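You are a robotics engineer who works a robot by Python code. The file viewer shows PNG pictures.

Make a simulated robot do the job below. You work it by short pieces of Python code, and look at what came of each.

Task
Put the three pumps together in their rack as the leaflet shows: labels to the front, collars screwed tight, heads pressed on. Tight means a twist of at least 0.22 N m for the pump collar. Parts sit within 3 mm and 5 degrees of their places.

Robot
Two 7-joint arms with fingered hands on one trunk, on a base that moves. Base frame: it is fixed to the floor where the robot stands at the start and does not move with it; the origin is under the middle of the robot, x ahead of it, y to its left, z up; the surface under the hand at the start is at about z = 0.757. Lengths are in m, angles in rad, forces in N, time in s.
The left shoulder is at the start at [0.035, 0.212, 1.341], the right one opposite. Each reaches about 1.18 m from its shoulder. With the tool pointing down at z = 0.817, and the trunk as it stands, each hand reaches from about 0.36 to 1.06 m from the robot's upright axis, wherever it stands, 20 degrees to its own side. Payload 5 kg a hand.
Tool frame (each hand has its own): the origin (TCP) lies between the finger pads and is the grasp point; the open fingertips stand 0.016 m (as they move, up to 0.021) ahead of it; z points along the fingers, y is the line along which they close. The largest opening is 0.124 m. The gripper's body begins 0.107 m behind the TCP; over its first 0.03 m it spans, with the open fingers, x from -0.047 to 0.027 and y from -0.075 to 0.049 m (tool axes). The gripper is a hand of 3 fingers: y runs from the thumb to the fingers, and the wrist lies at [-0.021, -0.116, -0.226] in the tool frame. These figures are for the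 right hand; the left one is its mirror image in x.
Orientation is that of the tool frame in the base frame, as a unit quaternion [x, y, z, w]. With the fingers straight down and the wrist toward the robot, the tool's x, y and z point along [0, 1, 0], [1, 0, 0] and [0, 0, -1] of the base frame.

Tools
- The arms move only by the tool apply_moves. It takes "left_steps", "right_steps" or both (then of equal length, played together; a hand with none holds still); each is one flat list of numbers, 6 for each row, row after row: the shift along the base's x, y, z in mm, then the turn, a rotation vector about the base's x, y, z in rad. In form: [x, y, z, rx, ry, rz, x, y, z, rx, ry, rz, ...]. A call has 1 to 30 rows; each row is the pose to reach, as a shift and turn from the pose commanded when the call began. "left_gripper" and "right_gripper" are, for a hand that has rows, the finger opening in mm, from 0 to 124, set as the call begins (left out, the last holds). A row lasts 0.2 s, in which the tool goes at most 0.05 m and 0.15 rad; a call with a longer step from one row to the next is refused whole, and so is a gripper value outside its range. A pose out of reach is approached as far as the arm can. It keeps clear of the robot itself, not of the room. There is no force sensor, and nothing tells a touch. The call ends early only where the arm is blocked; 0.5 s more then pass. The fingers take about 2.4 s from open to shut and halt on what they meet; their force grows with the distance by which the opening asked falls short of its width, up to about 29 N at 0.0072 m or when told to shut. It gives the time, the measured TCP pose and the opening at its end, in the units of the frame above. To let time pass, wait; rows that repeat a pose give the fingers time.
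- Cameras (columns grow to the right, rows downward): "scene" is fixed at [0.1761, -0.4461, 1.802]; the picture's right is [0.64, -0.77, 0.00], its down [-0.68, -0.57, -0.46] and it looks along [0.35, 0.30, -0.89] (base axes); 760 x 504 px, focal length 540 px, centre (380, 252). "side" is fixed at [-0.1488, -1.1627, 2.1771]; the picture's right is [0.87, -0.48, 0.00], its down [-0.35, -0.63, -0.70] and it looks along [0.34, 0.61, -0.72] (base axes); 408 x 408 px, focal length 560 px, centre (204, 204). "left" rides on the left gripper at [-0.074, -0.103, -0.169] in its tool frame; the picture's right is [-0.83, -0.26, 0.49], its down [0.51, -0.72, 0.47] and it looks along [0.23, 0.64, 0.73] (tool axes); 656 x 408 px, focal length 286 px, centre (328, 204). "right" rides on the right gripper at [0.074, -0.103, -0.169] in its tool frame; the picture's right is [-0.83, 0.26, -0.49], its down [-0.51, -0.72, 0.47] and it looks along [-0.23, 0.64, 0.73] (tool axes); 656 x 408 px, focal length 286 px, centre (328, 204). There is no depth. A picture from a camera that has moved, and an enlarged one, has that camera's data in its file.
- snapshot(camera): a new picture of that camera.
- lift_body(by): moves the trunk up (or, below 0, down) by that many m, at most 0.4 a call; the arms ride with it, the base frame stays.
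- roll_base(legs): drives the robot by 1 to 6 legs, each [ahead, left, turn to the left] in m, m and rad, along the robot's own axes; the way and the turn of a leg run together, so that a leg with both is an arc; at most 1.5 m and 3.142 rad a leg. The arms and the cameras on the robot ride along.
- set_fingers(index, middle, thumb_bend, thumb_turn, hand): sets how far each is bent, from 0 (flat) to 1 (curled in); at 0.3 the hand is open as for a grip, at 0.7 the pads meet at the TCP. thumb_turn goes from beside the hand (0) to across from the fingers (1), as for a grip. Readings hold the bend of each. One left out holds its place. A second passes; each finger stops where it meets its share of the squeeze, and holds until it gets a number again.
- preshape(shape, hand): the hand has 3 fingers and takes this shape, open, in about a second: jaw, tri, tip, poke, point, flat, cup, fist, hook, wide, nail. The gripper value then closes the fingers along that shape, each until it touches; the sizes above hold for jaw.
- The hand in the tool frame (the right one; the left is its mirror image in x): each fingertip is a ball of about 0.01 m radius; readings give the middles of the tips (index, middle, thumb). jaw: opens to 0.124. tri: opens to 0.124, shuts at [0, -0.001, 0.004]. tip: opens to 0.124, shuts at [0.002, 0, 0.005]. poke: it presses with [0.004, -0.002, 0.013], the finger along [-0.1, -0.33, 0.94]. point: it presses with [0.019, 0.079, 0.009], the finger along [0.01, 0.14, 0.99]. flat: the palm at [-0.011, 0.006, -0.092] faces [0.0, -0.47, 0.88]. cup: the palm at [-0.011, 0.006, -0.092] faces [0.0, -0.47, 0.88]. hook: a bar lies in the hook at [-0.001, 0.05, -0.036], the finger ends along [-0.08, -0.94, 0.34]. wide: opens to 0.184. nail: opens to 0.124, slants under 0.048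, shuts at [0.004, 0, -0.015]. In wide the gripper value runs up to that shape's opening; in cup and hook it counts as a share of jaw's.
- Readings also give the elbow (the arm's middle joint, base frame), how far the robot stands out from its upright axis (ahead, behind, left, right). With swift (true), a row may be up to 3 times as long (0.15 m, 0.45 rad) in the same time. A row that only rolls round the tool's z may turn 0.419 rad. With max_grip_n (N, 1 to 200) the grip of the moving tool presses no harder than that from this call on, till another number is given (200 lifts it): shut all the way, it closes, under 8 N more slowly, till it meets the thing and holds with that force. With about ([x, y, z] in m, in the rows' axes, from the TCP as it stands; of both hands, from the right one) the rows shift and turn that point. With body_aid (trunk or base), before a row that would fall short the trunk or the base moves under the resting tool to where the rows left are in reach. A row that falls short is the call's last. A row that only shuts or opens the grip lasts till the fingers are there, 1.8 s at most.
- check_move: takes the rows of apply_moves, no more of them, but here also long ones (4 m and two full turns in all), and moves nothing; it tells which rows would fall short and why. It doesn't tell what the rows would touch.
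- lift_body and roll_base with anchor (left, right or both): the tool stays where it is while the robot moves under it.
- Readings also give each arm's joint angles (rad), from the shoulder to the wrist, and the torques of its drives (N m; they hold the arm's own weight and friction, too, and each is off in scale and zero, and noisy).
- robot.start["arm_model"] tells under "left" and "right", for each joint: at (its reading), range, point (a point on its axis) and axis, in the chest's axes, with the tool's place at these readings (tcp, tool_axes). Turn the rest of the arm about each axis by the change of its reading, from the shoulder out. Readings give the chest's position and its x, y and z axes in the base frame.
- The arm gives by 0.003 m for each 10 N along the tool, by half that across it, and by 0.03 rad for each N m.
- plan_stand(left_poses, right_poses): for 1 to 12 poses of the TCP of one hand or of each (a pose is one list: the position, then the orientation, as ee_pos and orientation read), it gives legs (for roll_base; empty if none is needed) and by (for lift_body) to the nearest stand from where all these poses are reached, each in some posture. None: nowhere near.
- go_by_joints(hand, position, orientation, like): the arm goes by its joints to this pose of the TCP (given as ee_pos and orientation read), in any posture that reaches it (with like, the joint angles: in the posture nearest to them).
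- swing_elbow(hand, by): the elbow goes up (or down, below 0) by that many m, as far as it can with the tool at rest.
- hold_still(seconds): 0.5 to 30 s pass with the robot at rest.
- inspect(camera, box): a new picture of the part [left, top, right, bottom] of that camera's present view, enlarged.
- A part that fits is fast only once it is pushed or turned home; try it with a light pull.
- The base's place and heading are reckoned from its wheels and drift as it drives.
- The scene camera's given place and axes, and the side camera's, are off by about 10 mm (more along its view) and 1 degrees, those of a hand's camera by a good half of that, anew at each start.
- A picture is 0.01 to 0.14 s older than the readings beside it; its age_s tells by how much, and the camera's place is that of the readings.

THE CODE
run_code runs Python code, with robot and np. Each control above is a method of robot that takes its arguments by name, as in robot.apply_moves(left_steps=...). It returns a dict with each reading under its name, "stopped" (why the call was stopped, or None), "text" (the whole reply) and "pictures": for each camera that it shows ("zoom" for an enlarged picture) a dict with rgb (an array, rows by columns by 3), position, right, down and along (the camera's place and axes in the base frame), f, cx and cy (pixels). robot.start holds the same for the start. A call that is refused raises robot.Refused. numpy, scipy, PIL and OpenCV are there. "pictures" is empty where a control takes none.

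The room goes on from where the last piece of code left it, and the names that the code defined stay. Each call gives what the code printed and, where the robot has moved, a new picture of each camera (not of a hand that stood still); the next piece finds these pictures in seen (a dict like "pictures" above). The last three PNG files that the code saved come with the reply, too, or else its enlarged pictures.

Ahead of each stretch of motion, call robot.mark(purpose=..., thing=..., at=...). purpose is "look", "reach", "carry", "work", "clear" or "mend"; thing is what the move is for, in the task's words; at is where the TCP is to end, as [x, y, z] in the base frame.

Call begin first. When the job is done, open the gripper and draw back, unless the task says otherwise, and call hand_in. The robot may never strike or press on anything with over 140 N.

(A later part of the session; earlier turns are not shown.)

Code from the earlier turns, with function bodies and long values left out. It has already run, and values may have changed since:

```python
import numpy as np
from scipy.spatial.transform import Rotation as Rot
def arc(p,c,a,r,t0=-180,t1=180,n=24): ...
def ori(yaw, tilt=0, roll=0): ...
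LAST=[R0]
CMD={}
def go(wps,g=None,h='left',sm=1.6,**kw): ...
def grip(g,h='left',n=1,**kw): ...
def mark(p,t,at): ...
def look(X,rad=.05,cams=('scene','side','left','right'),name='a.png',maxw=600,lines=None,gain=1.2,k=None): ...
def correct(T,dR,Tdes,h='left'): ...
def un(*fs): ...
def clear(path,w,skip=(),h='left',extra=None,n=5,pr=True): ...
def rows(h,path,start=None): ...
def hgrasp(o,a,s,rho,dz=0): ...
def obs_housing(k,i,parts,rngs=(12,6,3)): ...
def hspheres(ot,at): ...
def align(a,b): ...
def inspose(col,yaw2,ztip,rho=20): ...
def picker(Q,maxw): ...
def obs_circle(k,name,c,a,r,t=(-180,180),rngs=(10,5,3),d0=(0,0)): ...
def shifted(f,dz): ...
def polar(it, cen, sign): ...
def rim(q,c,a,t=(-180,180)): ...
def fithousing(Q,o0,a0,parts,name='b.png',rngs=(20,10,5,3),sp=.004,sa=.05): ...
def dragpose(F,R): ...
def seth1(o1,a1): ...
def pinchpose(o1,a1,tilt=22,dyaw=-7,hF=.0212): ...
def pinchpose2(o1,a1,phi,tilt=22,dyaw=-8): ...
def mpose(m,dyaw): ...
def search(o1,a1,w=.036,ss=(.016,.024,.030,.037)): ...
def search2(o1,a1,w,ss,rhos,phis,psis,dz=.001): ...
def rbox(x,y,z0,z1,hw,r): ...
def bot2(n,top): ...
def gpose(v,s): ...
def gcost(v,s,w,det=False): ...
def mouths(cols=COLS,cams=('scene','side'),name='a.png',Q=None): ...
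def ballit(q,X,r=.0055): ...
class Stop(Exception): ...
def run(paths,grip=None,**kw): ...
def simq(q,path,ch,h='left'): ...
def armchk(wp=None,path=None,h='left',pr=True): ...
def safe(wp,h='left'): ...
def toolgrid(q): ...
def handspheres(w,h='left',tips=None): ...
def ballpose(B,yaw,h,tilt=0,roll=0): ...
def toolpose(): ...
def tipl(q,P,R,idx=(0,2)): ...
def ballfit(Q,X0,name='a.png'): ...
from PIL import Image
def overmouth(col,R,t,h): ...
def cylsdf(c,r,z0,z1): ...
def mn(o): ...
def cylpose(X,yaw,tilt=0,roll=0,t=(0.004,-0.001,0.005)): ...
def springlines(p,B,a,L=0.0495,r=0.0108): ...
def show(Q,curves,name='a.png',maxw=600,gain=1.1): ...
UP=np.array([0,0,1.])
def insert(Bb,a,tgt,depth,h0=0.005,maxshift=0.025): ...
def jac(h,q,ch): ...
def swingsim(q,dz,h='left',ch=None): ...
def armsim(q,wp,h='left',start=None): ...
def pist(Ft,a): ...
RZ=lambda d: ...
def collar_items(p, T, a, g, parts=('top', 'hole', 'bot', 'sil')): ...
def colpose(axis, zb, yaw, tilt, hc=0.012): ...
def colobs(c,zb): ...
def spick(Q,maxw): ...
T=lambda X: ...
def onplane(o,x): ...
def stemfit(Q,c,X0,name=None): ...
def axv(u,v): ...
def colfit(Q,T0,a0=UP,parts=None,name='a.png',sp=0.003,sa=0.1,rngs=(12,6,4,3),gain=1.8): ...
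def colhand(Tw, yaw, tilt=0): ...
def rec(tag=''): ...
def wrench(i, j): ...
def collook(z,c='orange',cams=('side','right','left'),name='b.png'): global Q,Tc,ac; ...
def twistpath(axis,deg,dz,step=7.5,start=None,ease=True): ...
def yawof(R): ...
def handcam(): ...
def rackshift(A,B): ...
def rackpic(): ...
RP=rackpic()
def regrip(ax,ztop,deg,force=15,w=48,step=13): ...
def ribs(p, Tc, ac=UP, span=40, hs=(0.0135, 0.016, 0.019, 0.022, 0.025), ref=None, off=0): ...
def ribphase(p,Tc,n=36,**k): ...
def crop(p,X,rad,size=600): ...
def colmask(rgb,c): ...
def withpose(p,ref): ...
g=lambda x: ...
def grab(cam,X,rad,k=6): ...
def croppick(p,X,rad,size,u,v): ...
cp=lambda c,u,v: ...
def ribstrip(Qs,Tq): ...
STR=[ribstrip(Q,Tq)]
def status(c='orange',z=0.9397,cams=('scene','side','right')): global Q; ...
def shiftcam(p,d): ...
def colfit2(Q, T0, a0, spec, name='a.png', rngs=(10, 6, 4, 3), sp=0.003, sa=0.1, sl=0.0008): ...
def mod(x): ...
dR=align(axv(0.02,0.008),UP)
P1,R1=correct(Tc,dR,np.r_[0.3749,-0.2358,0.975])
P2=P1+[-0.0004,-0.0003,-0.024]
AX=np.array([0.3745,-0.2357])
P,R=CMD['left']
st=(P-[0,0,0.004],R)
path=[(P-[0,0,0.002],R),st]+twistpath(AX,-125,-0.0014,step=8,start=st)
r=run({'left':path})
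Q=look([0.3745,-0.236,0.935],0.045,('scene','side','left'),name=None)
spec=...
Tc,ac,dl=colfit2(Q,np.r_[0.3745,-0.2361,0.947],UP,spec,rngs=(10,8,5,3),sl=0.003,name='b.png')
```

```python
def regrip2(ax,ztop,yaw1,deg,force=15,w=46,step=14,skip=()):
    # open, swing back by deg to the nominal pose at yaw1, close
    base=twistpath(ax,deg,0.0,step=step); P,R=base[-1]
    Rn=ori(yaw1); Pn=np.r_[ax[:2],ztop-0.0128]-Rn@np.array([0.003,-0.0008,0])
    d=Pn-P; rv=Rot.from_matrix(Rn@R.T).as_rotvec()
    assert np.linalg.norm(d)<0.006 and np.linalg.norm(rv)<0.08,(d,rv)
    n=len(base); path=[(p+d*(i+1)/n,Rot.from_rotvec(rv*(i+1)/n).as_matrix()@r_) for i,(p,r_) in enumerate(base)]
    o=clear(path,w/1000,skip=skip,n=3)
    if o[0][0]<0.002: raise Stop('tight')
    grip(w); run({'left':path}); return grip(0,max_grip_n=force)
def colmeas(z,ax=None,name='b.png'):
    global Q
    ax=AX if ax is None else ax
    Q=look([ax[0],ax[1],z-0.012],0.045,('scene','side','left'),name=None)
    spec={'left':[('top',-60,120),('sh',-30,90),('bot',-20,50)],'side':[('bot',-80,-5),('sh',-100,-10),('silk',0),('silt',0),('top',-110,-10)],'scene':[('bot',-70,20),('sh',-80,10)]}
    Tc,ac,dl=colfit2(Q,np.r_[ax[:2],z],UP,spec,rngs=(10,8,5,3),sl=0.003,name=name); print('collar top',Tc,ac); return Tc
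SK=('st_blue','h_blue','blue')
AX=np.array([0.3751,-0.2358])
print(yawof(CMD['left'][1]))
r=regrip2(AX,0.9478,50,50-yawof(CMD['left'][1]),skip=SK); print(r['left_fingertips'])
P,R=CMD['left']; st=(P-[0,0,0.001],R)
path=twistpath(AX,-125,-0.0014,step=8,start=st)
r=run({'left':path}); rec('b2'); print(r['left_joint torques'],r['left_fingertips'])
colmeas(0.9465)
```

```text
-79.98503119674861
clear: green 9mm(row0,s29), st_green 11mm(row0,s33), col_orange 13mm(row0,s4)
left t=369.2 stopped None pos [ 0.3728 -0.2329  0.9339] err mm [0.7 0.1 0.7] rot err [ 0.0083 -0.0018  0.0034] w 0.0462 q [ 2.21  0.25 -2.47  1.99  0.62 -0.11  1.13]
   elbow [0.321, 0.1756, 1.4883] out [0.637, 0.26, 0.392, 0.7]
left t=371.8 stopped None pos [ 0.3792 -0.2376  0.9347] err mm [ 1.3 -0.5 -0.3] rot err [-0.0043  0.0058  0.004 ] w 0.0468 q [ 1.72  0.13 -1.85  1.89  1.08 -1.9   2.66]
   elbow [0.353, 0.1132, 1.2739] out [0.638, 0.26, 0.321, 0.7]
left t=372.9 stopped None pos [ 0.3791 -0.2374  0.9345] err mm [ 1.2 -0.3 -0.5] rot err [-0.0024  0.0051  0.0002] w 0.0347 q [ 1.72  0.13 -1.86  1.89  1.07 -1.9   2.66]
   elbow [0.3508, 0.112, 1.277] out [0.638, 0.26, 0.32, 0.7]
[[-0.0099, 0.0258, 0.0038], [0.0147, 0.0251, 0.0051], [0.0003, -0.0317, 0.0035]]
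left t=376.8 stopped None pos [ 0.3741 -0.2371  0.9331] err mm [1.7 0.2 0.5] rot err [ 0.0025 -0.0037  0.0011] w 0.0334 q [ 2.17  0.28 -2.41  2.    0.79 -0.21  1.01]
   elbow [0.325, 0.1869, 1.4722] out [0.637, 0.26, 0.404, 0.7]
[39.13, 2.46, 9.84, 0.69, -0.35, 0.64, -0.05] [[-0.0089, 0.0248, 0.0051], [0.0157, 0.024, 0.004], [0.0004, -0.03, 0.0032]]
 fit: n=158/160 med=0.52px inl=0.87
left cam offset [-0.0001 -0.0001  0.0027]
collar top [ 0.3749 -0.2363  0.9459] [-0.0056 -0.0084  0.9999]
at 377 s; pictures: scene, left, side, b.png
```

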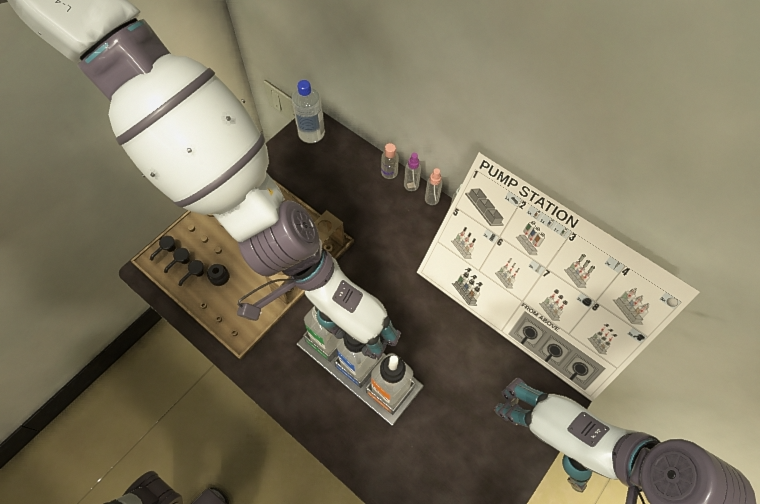

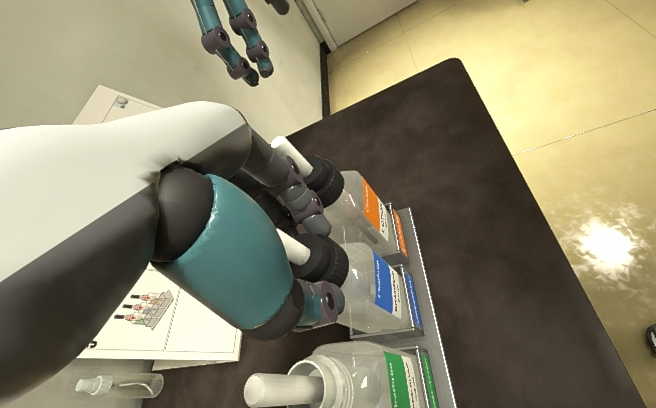

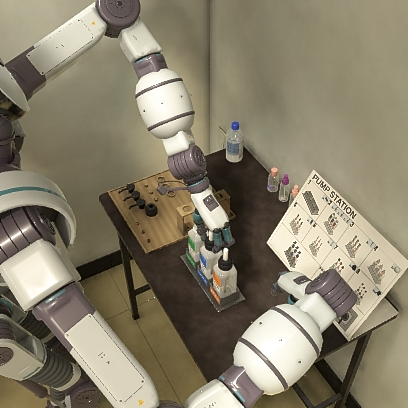

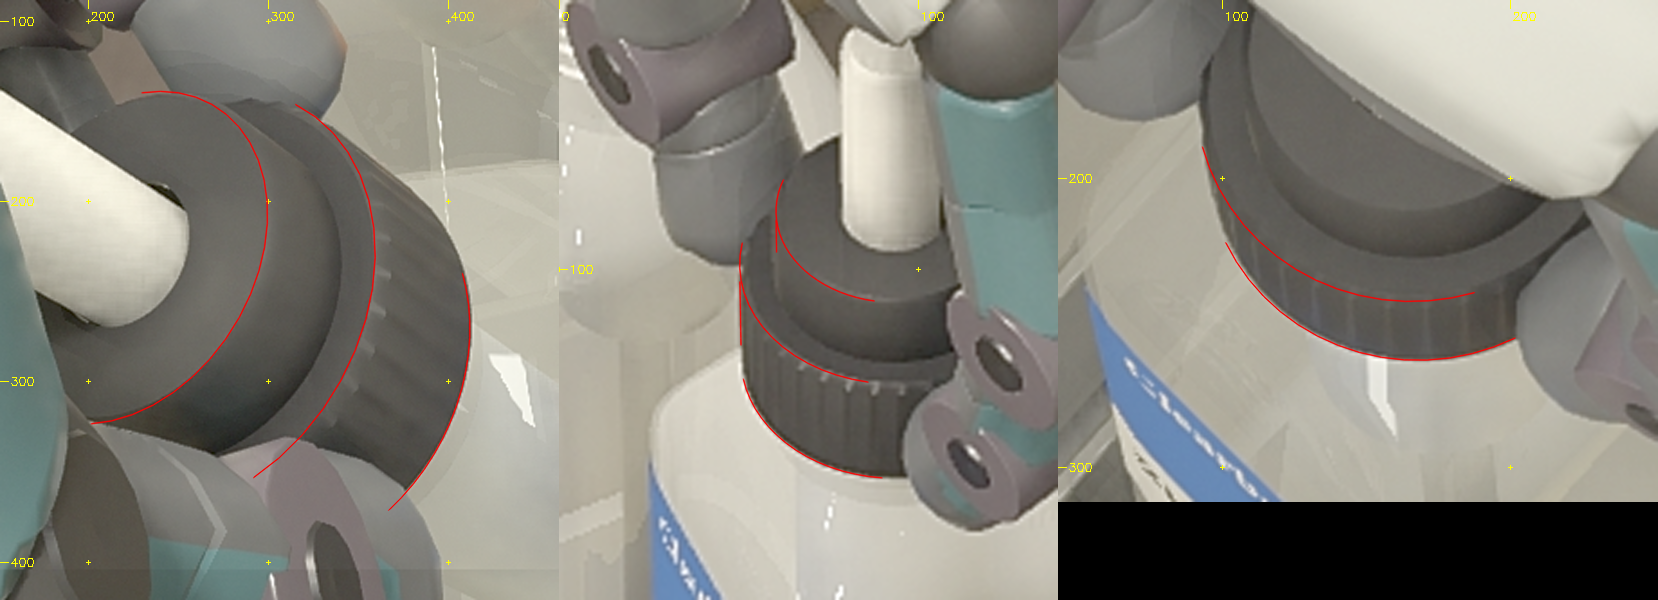

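```python
AX=np.array([0.3748,-0.2362]); zt=0.9459
def stroke(deg=125,force=15,y0=50,skip=None,press=0.0005):
    global zt
    r=regrip2(AX,zt,y0,(y0-yawof(CMD['left'][1]))%360,force=force,skip=skip or SK); print(r['left_fingertips'])
    P,R=CMD['left']; st=(P-[0,0,press],R); dz=-0.004*deg/360
    r=run({'left':twistpath(AX,-deg,dz,step=8,start=st)}); zt+=dz; rec('b'); print('  J',r['left_joint torques'],r['left_fingertips']); return r
for i in range(3):
    r=stroke()
    if abs(r['left_fingertips'][2][0])>0.003: break
print(zt); colmeas(zt)
```

```text
clear: col_orange 8mm(row0,s4), orange 9mm(row0,s4), green 9mm(row9,s17)
left t=378.1 stopped None pos [ 0.3741 -0.2369  0.9334] err mm [1.7 0.4 0.8] rot err [ 0.0045 -0.0034  0.003 ] w 0.0467 q [ 2.17  0.27 -2.41  2.    0.79 -0.21  1.01]
   elbow [0.3231, 0.1889, 1.4732] out [0.637, 0.26, 0.403, 0.7]
left t=380.6 stopped None pos [ 0.3784 -0.238   0.9333] err mm [ 0.8 -0.5  0.2] rot err [0.0044 0.0005 0.0002] w 0.0458 q [ 1.69  0.14 -1.84  1.88  1.05 -1.92  2.64]
   elbow [0.3483, 0.1138, 1.2647] out [0.637, 0.26, 0.321, 0.7]
left t=381.7 stopped None pos [ 0.3785 -0.238   0.9333] err mm [ 0.9 -0.5  0.2] rot err [0.0039 0.005  0.0021] w 0.0339 q [ 1.69  0.14 -1.84  1.88  1.05 -1.92  2.64]
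   elbow [0.3491, 0.112, 1.2634] out [0.637, 0.26, 0.321, 0.7]
[[-0.0081, 0.0254, 0.0055], [0.0152, 0.0253, 0.0044], [-0.0001, -0.031, 0.0038]]
left t=385.6 stopped None pos [ 0.3718 -0.2391  0.9319] err mm [-0.3 -1.4  0.7] rot err [-0.0012 -0.0062  0.0011] w 0.0328 q [ 2.15  0.29 -2.39  2.    0.82 -0.23  0.97]
   elbow [0.3249, 0.1972, 1.4634] out [0.637, 0.26, 0.412, 0.7]
  J [39.15, 2.51, 11.37, 0.89, -0.35, 0.87, 0.12] [[-0.0081, 0.0254, 0.0055], [0.0163, 0.0246, 0.0044], [-0.0002, -0.0302, 0.0041]]
clear: col_orange 7mm(row0,s4), orange 8mm(row0,s4), green 9mm(row9,s17)
left t=386.9 stopped None pos [ 0.3717 -0.239   0.9317] err mm [-0.4 -1.3  0.5] rot err [ 0.0005 -0.004   0.003 ] w 0.0462 q [ 2.15  0.29 -2.39  2.    0.82 -0.23  0.97]
   elbow [0.325, 0.1951, 1.4664] out [0.637, 0.26, 0.41, 0.7]
left t=389.4 stopped None pos [ 0.3795 -0.2377  0.9314] err mm [ 1.9 -0.2 -0.3] rot err [0.0014 0.0038 0.0002] w 0.0461 q [ 1.68  0.14 -1.83  1.88  1.04 -1.93  2.64]
   elbow [0.3452, 0.1146, 1.2579] out [0.637, 0.26, 0.321, 0.7]
left t=390.5 stopped None pos [ 0.3799 -0.2376  0.9316] err mm [ 2.3 -0.1 -0.1] rot err [0.0014 0.0038 0.0021] w 0.0325 q [ 1.68  0.14 -1.83  1.88  1.04 -1.93  2.64]
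   elbow [0.3478, 0.1128, 1.2592] out [0.637, 0.26, 0.321, 0.7]
[[-0.0094, 0.0257, 0.0046], [0.0159, 0.0255, 0.0051], [-0.0004, -0.0277, 0.004]]
left t=394.4 stopped None pos [ 0.3735 -0.2381  0.93  ] err mm [ 1.4 -0.4  0.2] rot err [-0.0015 -0.0042  0.0011] w 0.0318 q [ 2.15  0.29 -2.39  2.    0.82 -0.23  0.96]
   elbow [0.3254, 0.1957, 1.4613] out [0.637, 0.26, 0.413, 0.7]
  J [40.15, 2.37, 9.96, 0.5, -0.53, 0.75, -0.06] [[-0.0082, 0.0258, 0.0052], [0.0159, 0.0255, 0.0051], [-0.0012, -0.0282, 0.004]]
clear: col_orange 7mm(row0,s3), orange 8mm(row0,s4), green 9mm(row9,s17)
left t=395.7 stopped None pos [ 0.3738 -0.2381  0.9301] err mm [ 1.7 -0.4  0.3] rot err [-0.0015 -0.0042  0.0011] w 0.0451 q [ 2.16  0.29 -2.39  2.    0.83 -0.23  0.96]
   elbow [0.3277, 0.1979, 1.4643] out [0.637, 0.26, 0.411, 0.7]
left t=398.2 stopped None pos [ 0.3784 -0.2371  0.9303] err mm [ 0.8  0.4 -0. ] rot err [0.0007 0.0019 0.0021] w 0.0459 q [ 1.67  0.14 -1.82  1.88  1.03 -1.94  2.64]
   elbow [0.3471, 0.1165, 1.2554] out [0.637, 0.26, 0.321, 0.7]
left t=399.3 stopped None pos [ 0.3788 -0.2369  0.9303] err mm [ 1.2  0.6 -0. ] rot err [0.0032 0.0031 0.0002] w 0.0335 q [ 1.67  0.14 -1.83  1.88  1.03 -1.94  2.64]
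   elbow [0.3457, 0.1133, 1.2536] out [0.638, 0.26, 0.321, 0.7]
[[-0.0087, 0.0247, 0.0049], [0.0153, 0.0254, 0.0048], [0.0004, -0.0291, 0.0042]]
left t=403.2 stopped None pos [ 0.3732 -0.2387  0.9284] err mm [ 1.1 -1.  -0. ] rot err [-0.0015 -0.0042 -0.0009] w 0.032 q [ 2.15  0.29 -2.39  1.99  0.82 -0.23  0.96]
   elbow [0.324, 0.1973, 1.4597] out [0.637, 0.26, 0.412, 0.7]
  J [40.92, 2.09, 11.99, 0.32, -0.4, 0.84, 0.22] [[-0.0098, 0.0243, 0.0056], [0.0167, 0.0252, 0.0042], [0.0004, -0.0291, 0.0042]]
0.9417333333333333
 fit: n=156/160 med=0.49px inl=0.86
left cam offset [-0.0023  0.0038  0.0061]
collar top [ 0.3752 -0.2368  0.9419] [-0.011   0.0074  0.9999]
at 403 s; pictures: scene, left, side, b.png
```

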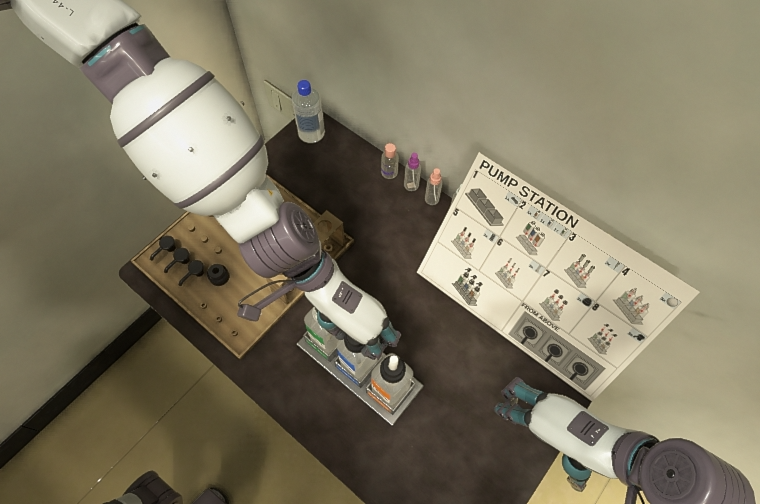

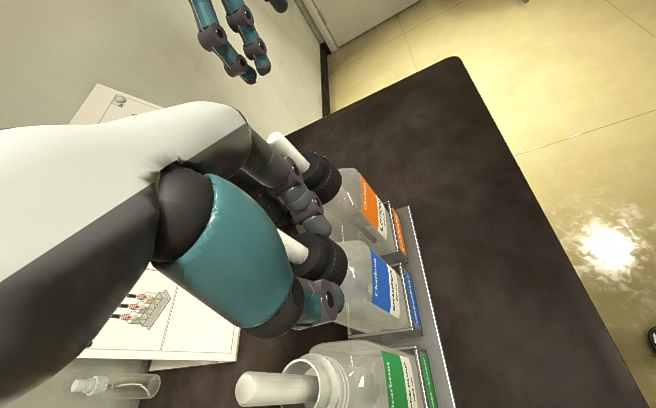

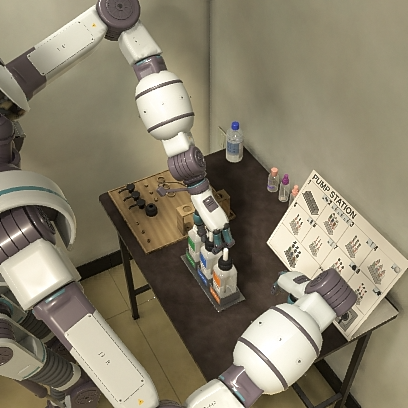

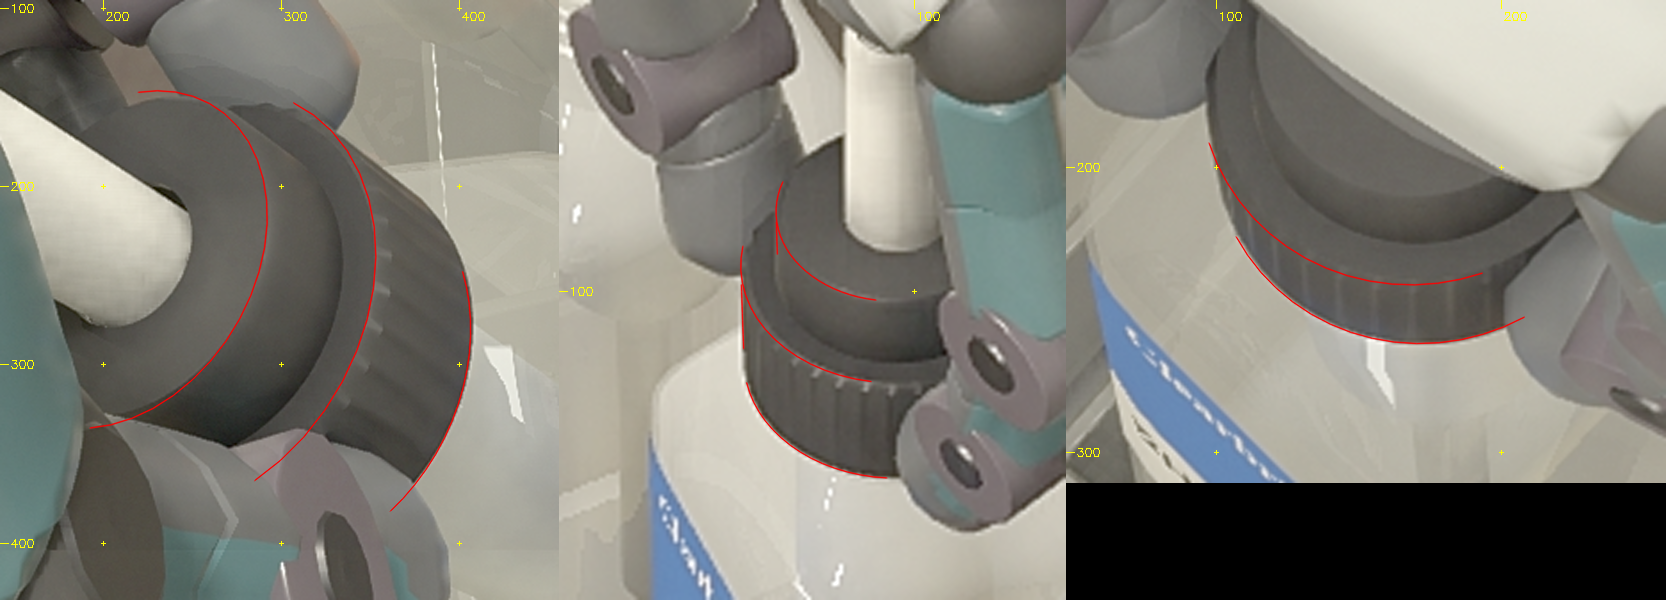

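```python
zt=0.9418
r=stroke(115,force=20)
Pt,Rt=toolpose(); print('rot err',Rot.from_matrix(Rt@CMD['left'][1].T).as_rotvec())
colmeas(zt)
Qo=look([0.376,-0.314,0.93],0.04,('scene','side'),name=None)
To,ao=colfit(Qo,[0.376,-0.314,0.94],parts={'scene':('bot','sh'),'side':('top','bot','sh','sil')},rngs=(8,5,3)); print('orange',To,ao)
```

```text
clear: col_orange 6mm(row0,s3), orange 7mm(row0,s4), green 9mm(row9,s17)
left t=404.5 stopped None pos [ 0.3733 -0.2385  0.9283] err mm [ 1.2 -0.8 -0.1] rot err [-0.0015 -0.0042  0.0011] w 0.0452 q [ 2.15  0.29 -2.39  1.99  0.82 -0.23  0.96]
   elbow [0.3253, 0.1951, 1.4636] out [0.637, 0.26, 0.412, 0.7]
left t=406.9 stopped None pos [ 0.3779 -0.2387  0.9301] err mm [ 0.3 -1.2  1.1] rot err [-0.0005  0.0044  0.0002] w 0.0451 q [ 1.67  0.14 -1.82  1.88  1.03 -1.94  2.64]
   elbow [0.3473, 0.1164, 1.254] out [0.638, 0.26, 0.321, 0.7]
left t=408.0 stopped None pos [ 0.3782 -0.2383  0.9302] err mm [ 0.6 -0.8  1.2] rot err [ 0.0032  0.0031 -0.0023] w 0.0329 q [ 1.67  0.14 -1.82  1.88  1.03 -1.94  2.63]
   elbow [0.3464, 0.1177, 1.2562] out [0.638, 0.26, 0.321, 0.7]
[[-0.0074, 0.0268, 0.0051], [0.0151, 0.0238, 0.0061], [0.0002, -0.0326, 0.004]]
left t=411.7 stopped None pos [ 0.3723 -0.2381  0.9273] err mm [-0.1  0.1  0.1] rot err [ 0.0048 -0.003   0.0012] w 0.0242 q [ 2.06  0.36 -2.28  2.04  0.74 -0.44  1.1 ]
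   elbow [0.3319, 0.225, 1.4264] out [0.637, 0.26, 0.441, 0.7]
  J [39.75, 1.28, 11.39, 1.66, -1.11, -0.04, -0.3] [[-0.0089, 0.0218, 0.0055], [0.0167, 0.0196, 0.0051], [-0.0048, -0.0251, 0.0037]]
rot err [ 0.0021 -0.002   0.0014]
 fit: n=133/160 med=0.39px inl=0.90
left cam offset [ 0.001   0.0002 -0.0061]
collar top [ 0.3752 -0.2373  0.9413] [-0.0025 -0.0375  0.9993]
 fit: n=148/152 med=0.44px inl=0.80
orange [ 0.3751 -0.3146  0.9401] [-0.0217  0.0075  0.9997]
at 412 s; pictures: scene, left, side, b.png, a.png
```

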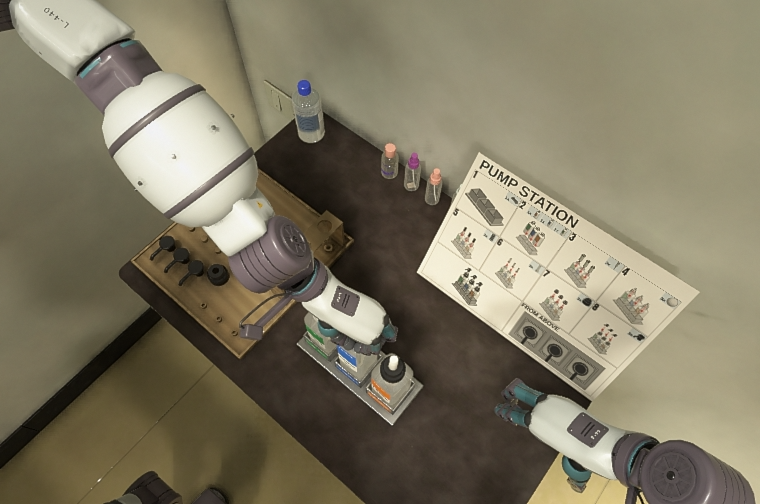

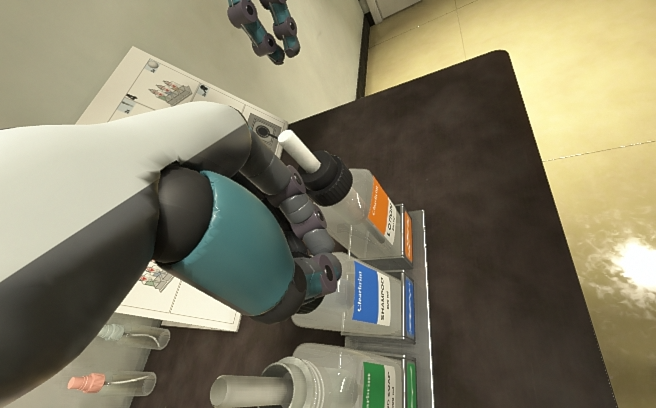

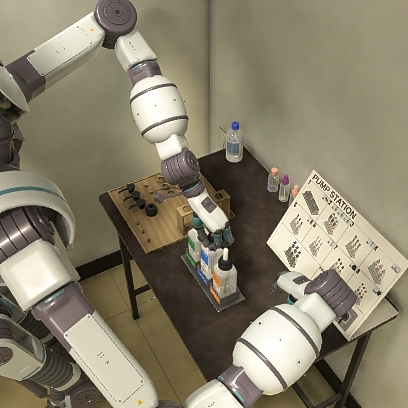

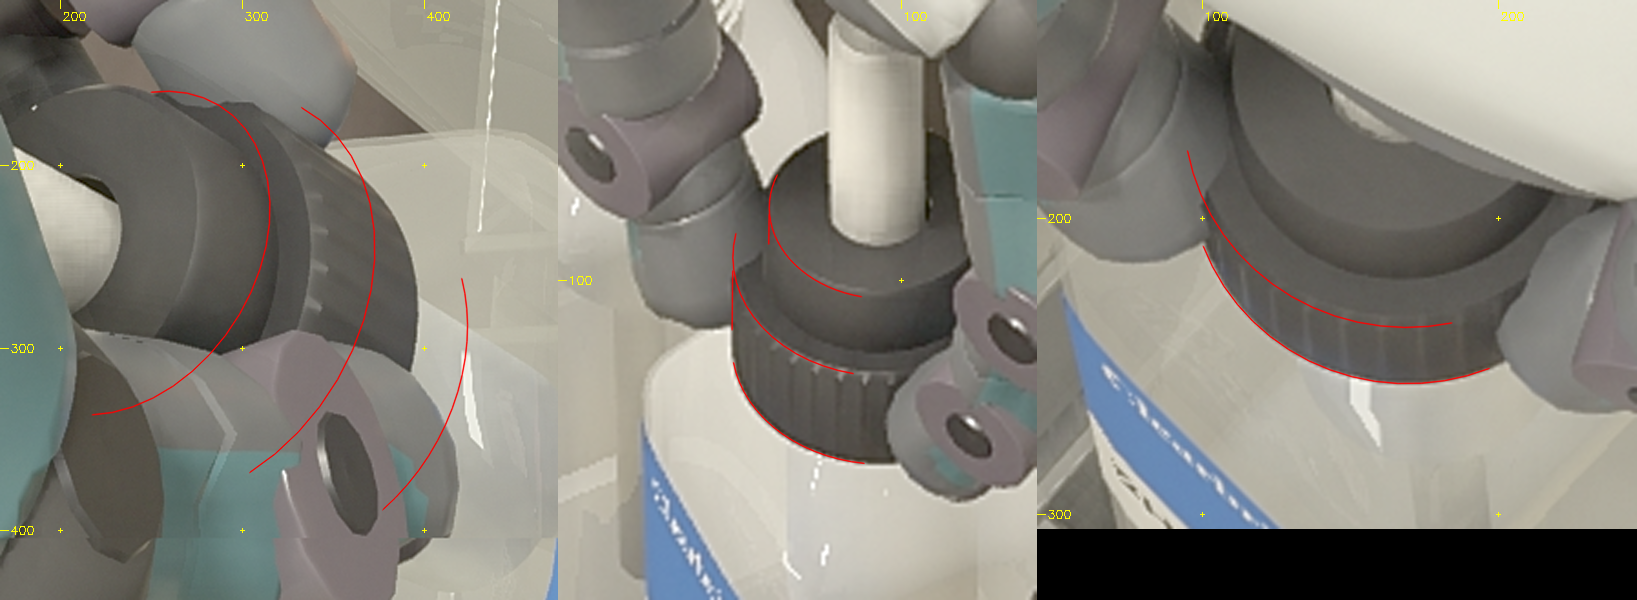

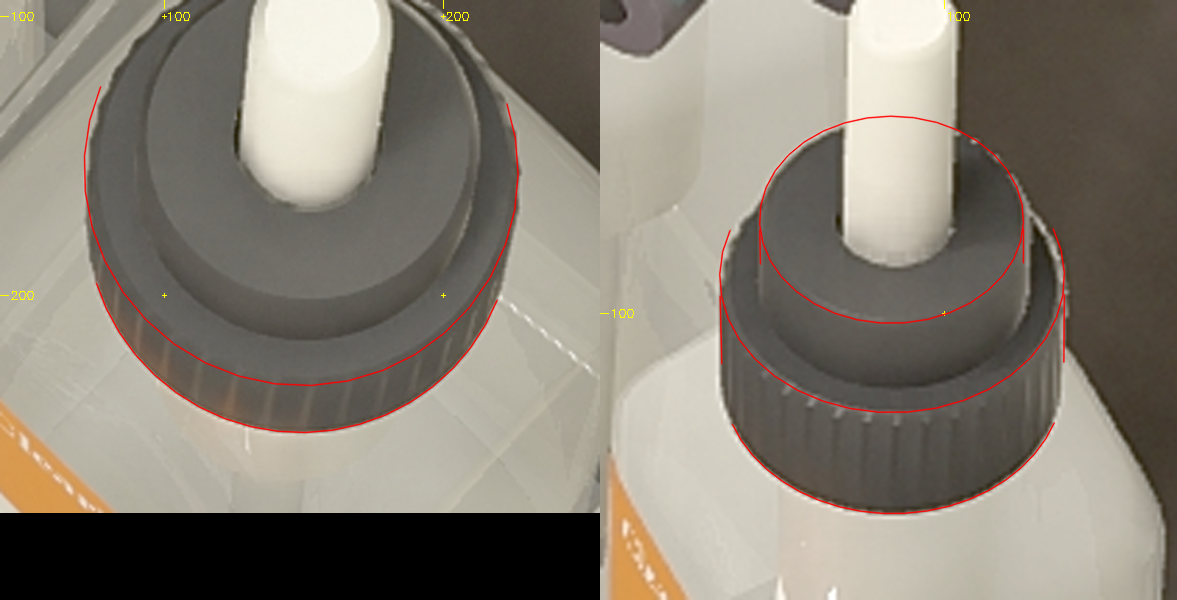

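```python
Q=look([0.375,-0.237,0.925],0.055,('scene','side','left','right'),name=None)
Tt=np.array([0.3752,-0.2370,0.9408])
cv=[circ_[0][1] for circ_ in (arc(Q['left'],Tt,UP,0.016,n=60),arc(Q['left'],Tt-[0,0,0.011],UP,0.021,n=60),arc(Q['left'],Tt-[0,0,0.031],UP,0.021,n=60))]
show({k:Q[k] for k in ('scene','side')},cv,'a.png',850,1.5)
show({k:Q[k] for k in ('left','right')},cv,'b.png',850,1.5)
print(LAST[0]['left_bend'],toolpose()[0],CMD['left'][0])
```

```text
[0.62, 0.63, 0.61, 0.99] [ 0.3715 -0.2388  0.9279] [ 0.3724 -0.2382  0.9272]
at 412 s; pictures: a.png, b.png
```

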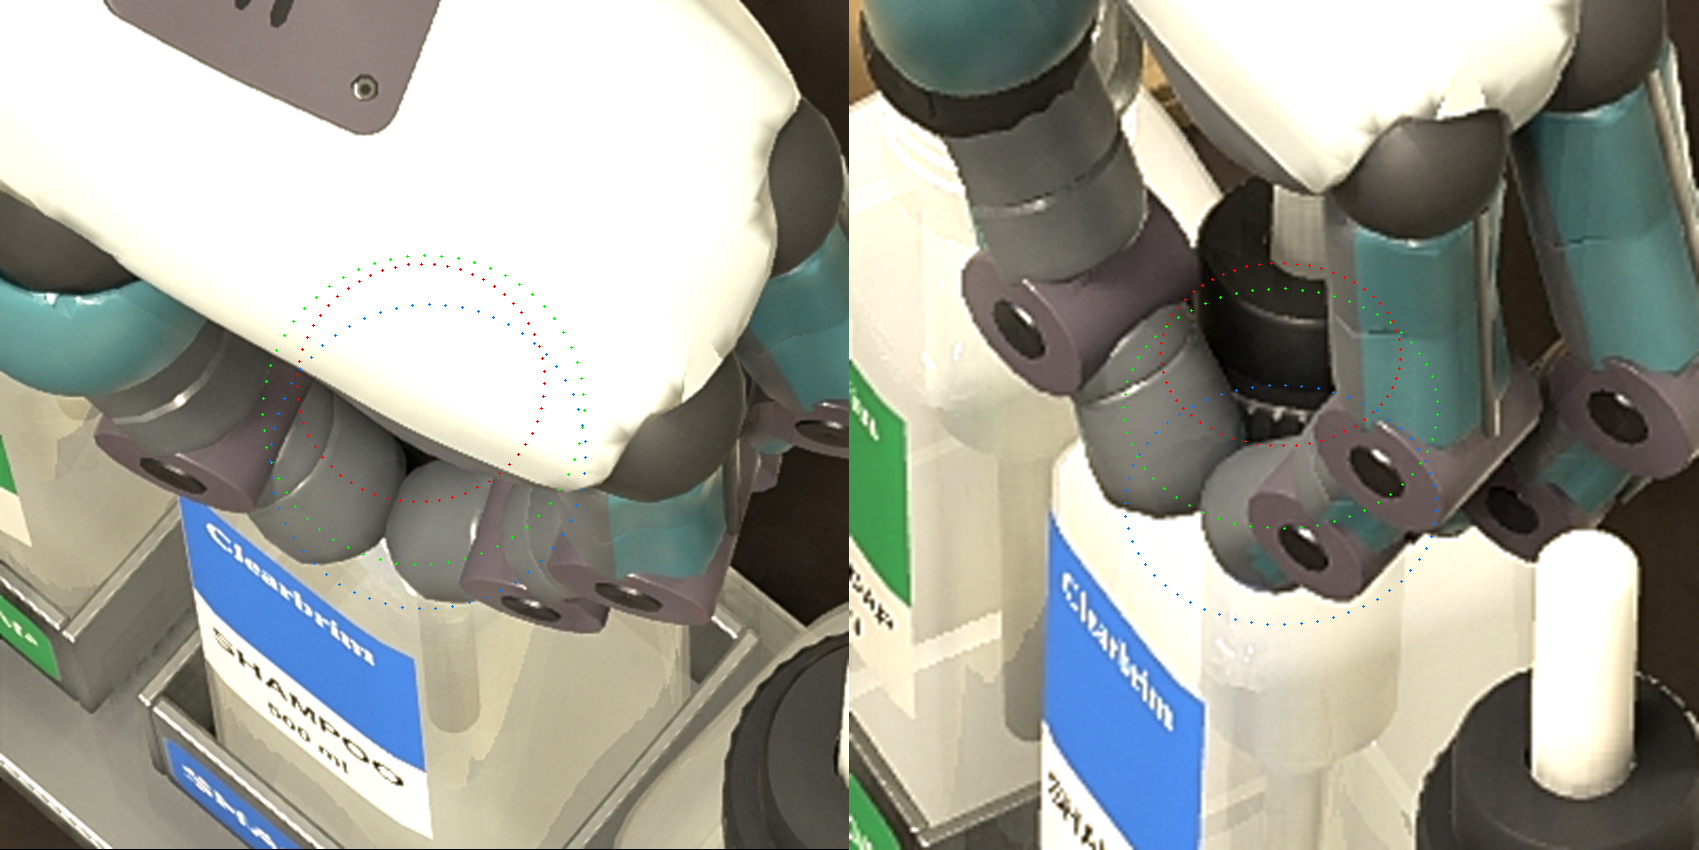

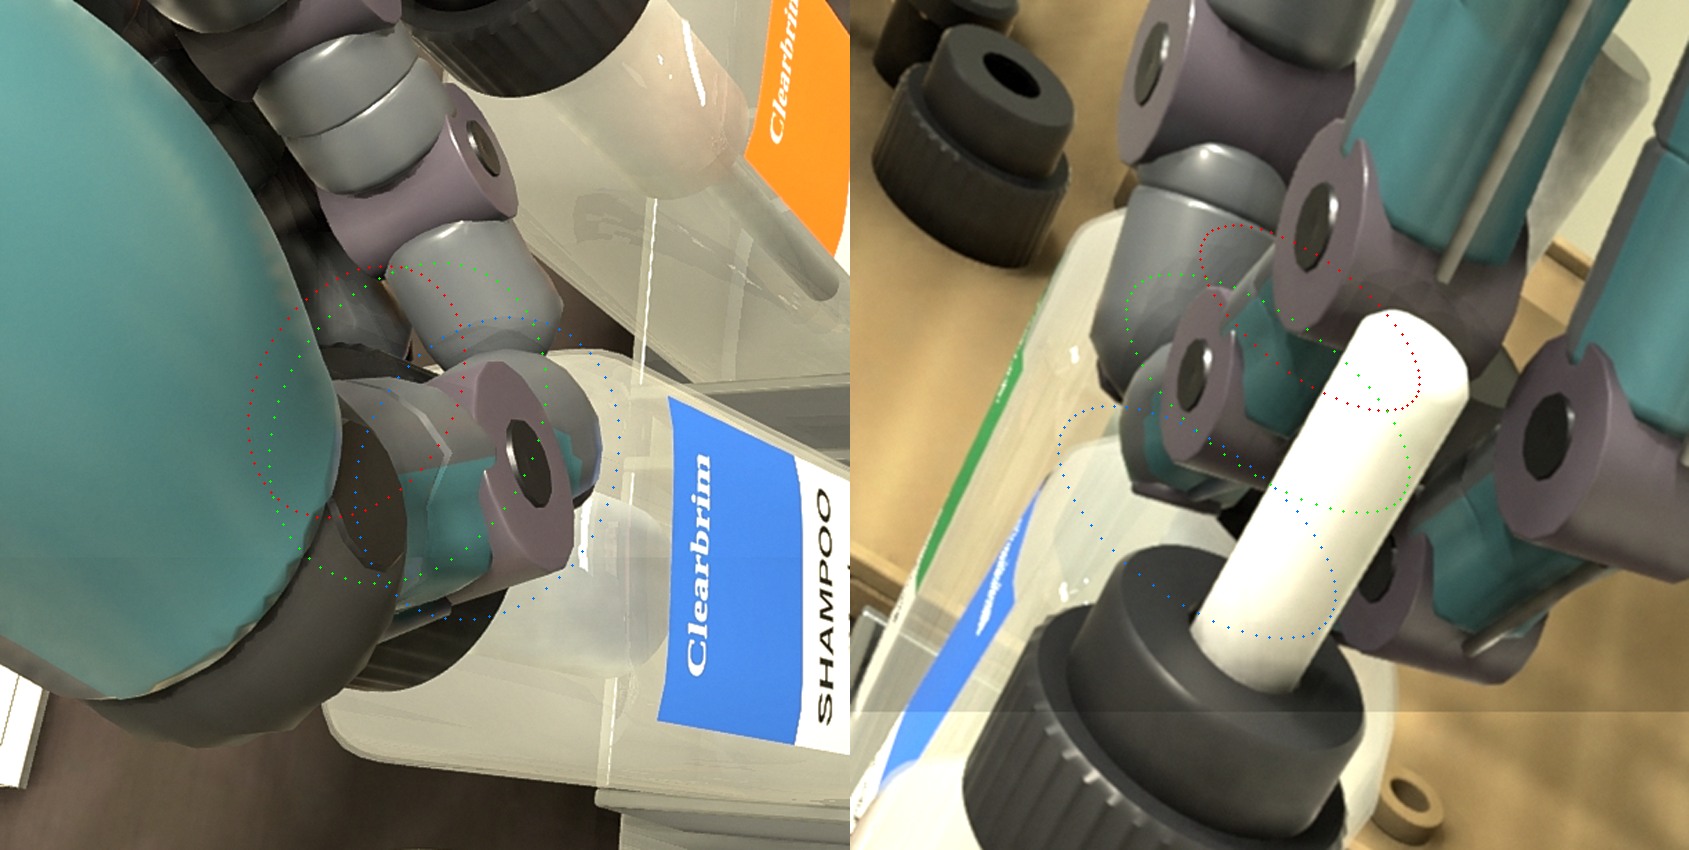

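```python
mark('mend','blue pump collar',CMD['left'][0])
r=grip(48); print(r['left_fingertips'])
Q=look([0.372,-0.237,0.88],0.12,('scene','side','left'),maxw=630,gain=1.3)
print(rackshift(RP,rackpic()))
colmeas(0.9405)
```

```text
left t=413.5 stopped None pos [ 0.3728 -0.2381  0.9277] err mm [0.4 0.1 0.5] rot err [ 0.0052 -0.005   0.0012] w 0.0485 q [ 2.06  0.36 -2.28  2.04  0.74 -0.44  1.1 ]
   elbow [0.3257, 0.2259, 1.4261] out [0.637, 0.26, 0.442, 0.7]
[[-0.0082, 0.0324, 0.0051], [0.0148, 0.0349, 0.0052], [0.0011, -0.0358, 0.004]]
[array([ 0.3, -0. ]), array([-0. , -0.2])]
 fit: n=158/160 med=0.36px inl=0.85
left cam offset [-0.0004  0.0001  0.0013]
collar top [ 0.375  -0.2379  0.9408] [-0.0092 -0.0201  0.9998]
at 414 s; pictures: scene, left, side, a.png, b.png
```

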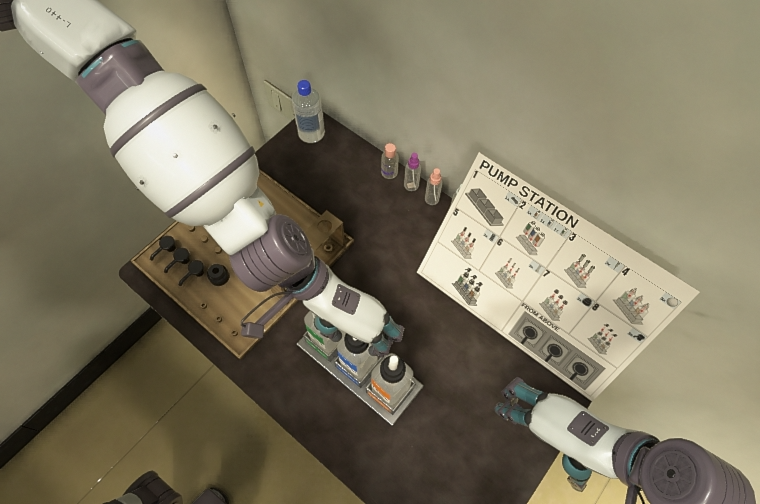

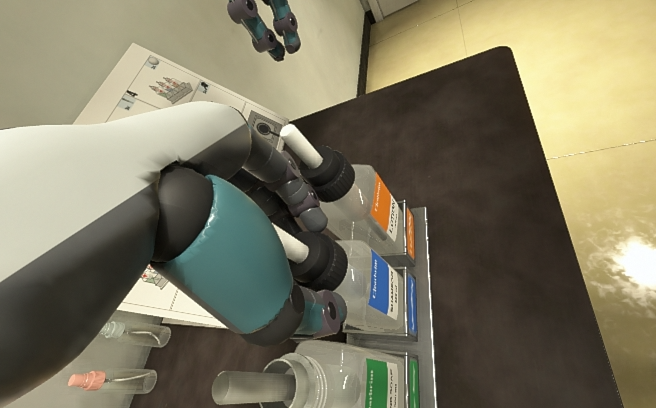

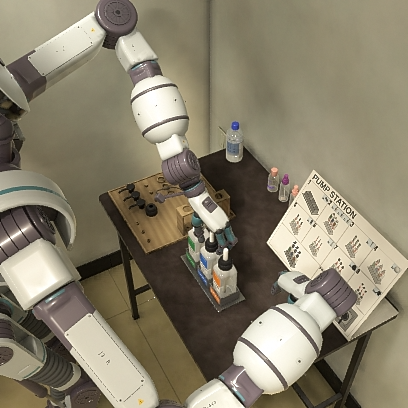

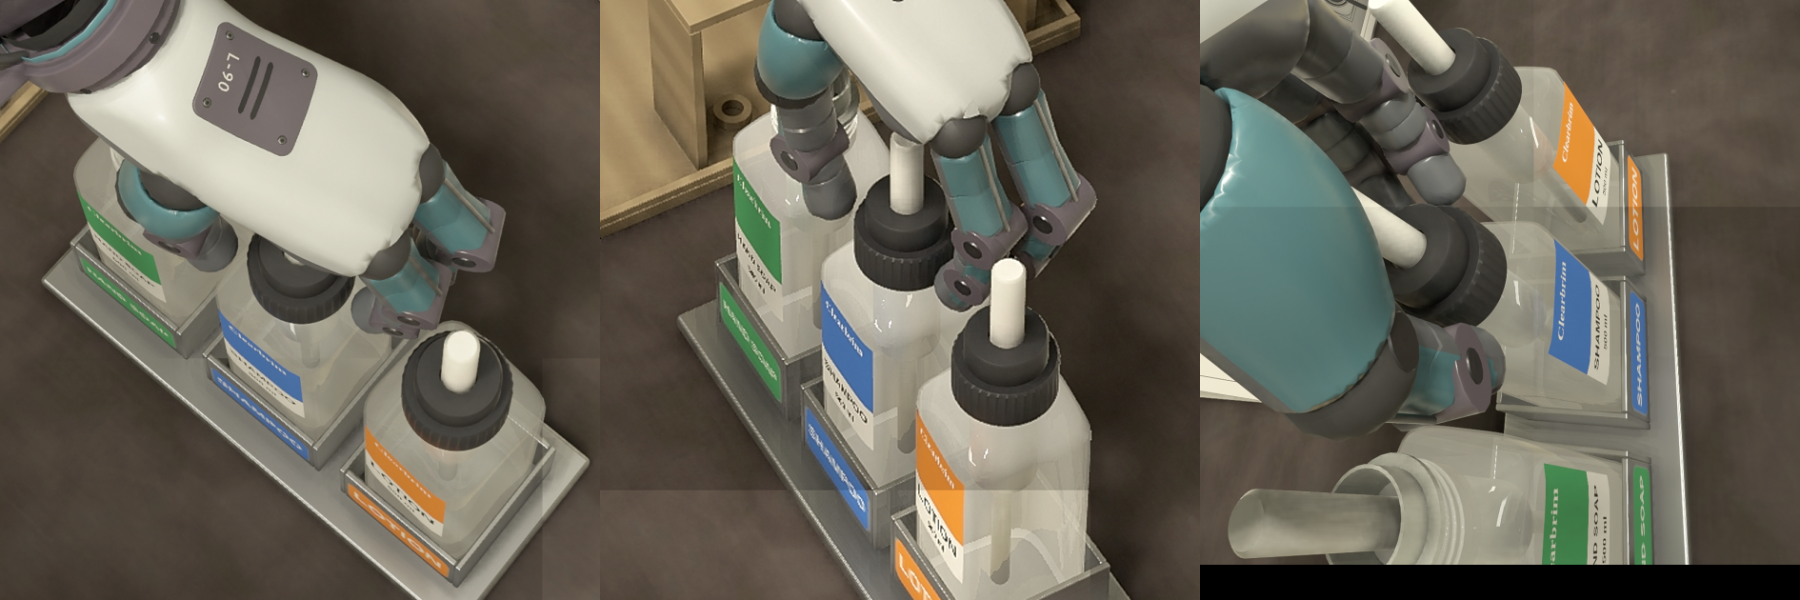

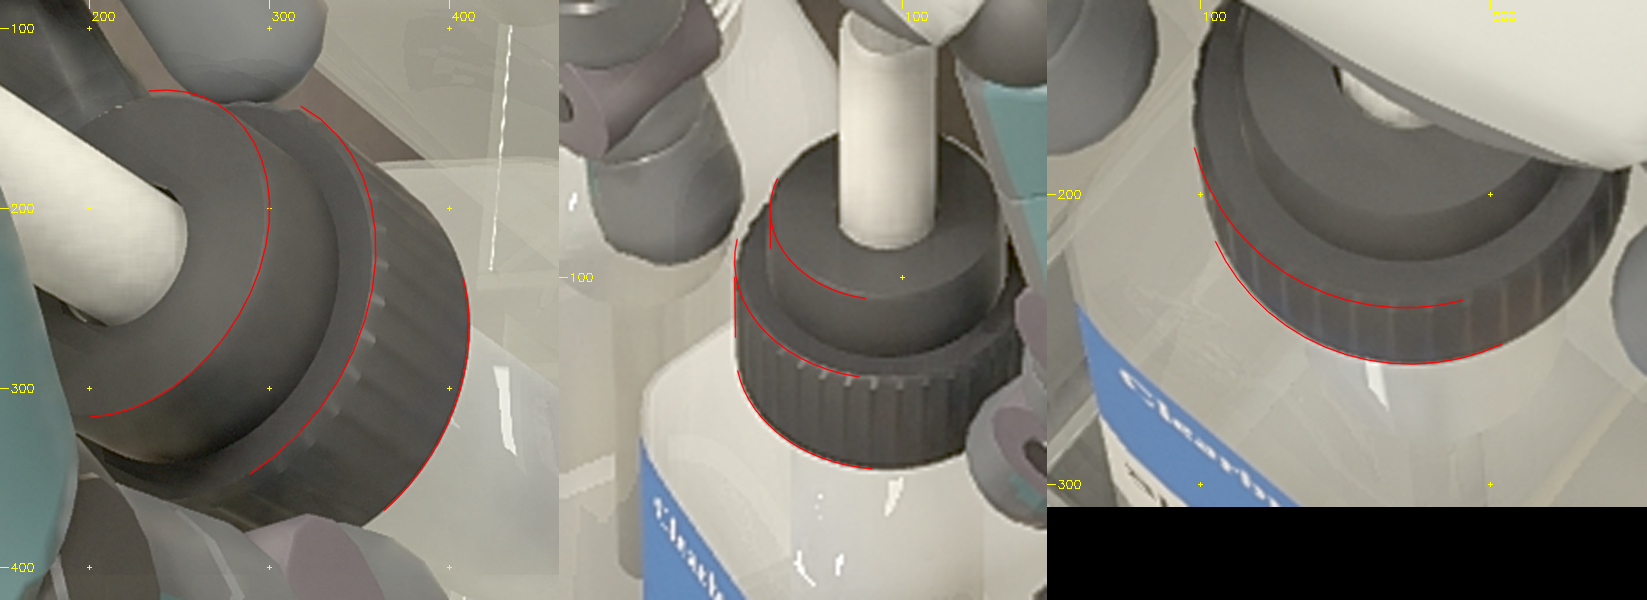

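```python
AX=np.array([0.3750,-0.2374]); zt=0.9406
def swingto(ax,ztop,yaw1,cx=0.0005,cy=-0.0008,step=14,w=48,skip=()):
    deg=(yaw1-yawof(CMD['left'][1])+180)%360-180
    base=twistpath(ax,deg,0.0,step=step); P,R=base[-1]
    Rn=ori(yaw1); Pn=np.r_[ax[:2],ztop-0.0128]-Rn@np.array([cx,cy,0])
    d=Pn-P; rv=Rot.from_matrix(Rn@R.T).as_rotvec()
    assert np.linalg.norm(d)<0.006 and np.linalg.norm(rv)<0.08,(d,rv)
    n=len(base); path=[(p+d*(i+1)/n,Rot.from_rotvec(rv*(i+1)/n).as_matrix()@r_) for i,(p,r_) in enumerate(base)]
    o=clear(path,w/1000,skip=skip,n=3)
    if o[0][0]<0.002: raise Stop('tight')
    return run({'left':path})
def ribs2(ztop):
    Tq=np.r_[AX,ztop]; Qs=look(Tq-[0,0,0.02],rad=0.04,cams=('side','scene'),name=None)
    return ribstrip({'right':Qs['scene'],'side':Qs['side']},Tq)
def snug(deg):
    r=run({'left':twistpath(AX,-deg,0.0,step=4)}); rec('snug')
    Pt,Rt=toolpose(); print('  J',r['left_joint torques'],r['left_fingertips'],'rot err',Rot.from_matrix(Rt@CMD['left'][1].T).as_rotvec()[2].round(4))
    STR.append(ribs2(zt)); Image.fromarray(np.vstack(STR)).save('b.png'); return r
mark('work','blue pump collar',np.r_[AX,zt-0.0128])
swingto(AX,zt,-25,skip=SK)
STR=[ribs2(zt)]
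r=grip(0,max_grip_n=20); print('  J',r['left_joint torques'],r['left_fingertips'])
STR.append(ribs2(zt))
snug(12)
Q=look([0.375,-0.237,0.925],0.055,('scene','side','left'),maxw=600,gain=1.4)
```

```text
clear: col_orange 11mm(row0,s3), orange 14mm(row0,s4), h_orange 17mm(row0,s4)
left t=414.8 stopped None pos [ 0.3777 -0.2383  0.9277] err mm [ 2.2 -0.1 -0.1] rot err [-0.0005  0.0044  0.0016] w 0.049 q [ 1.87  0.37 -2.06  2.12  0.63 -1.1   1.67]
   elbow [0.3328, 0.2283, 1.3444] out [0.638, 0.26, 0.441, 0.7]
left t=416.1 stopped None pos [ 0.3767 -0.2388  0.9277] err mm [ 1.2 -0.6 -0.1] rot err [ 0.0028 -0.0006 -0.0028] w 0.0336 q [ 1.87  0.37 -2.06  2.12  0.62 -1.11  1.67]
   elbow [0.3326, 0.2292, 1.3426] out [0.637, 0.26, 0.441, 0.7]
  J [38.19, 1.71, 13.32, 4.47, -1.52, 0.11, 0.14] [[-0.0079, 0.0275, 0.0049], [0.0155, 0.0238, 0.0052], [-0.0009, -0.0277, 0.0025]]
left t=417.4 stopped None pos [ 0.3771 -0.2375  0.9289] err mm [1.8 0.8 1.1] rot err [0.0036 0.0018 0.0041] w 0.0328 q [ 1.92  0.4  -2.11  2.11  0.63 -0.92  1.51]
   elbow [0.328, 0.238, 1.3593] out [0.638, 0.26, 0.455, 0.7]
  J [38.72, 1.56, 14.92, 3.12, -1.84, 0.67, -0.11] [[-0.0081, 0.0263, 0.0055], [0.0164, 0.0223, 0.0045], [-0.0026, -0.0273, 0.0028]] rot err 0.003
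at 417 s; pictures: scene, left, side, b.png, a.png
```

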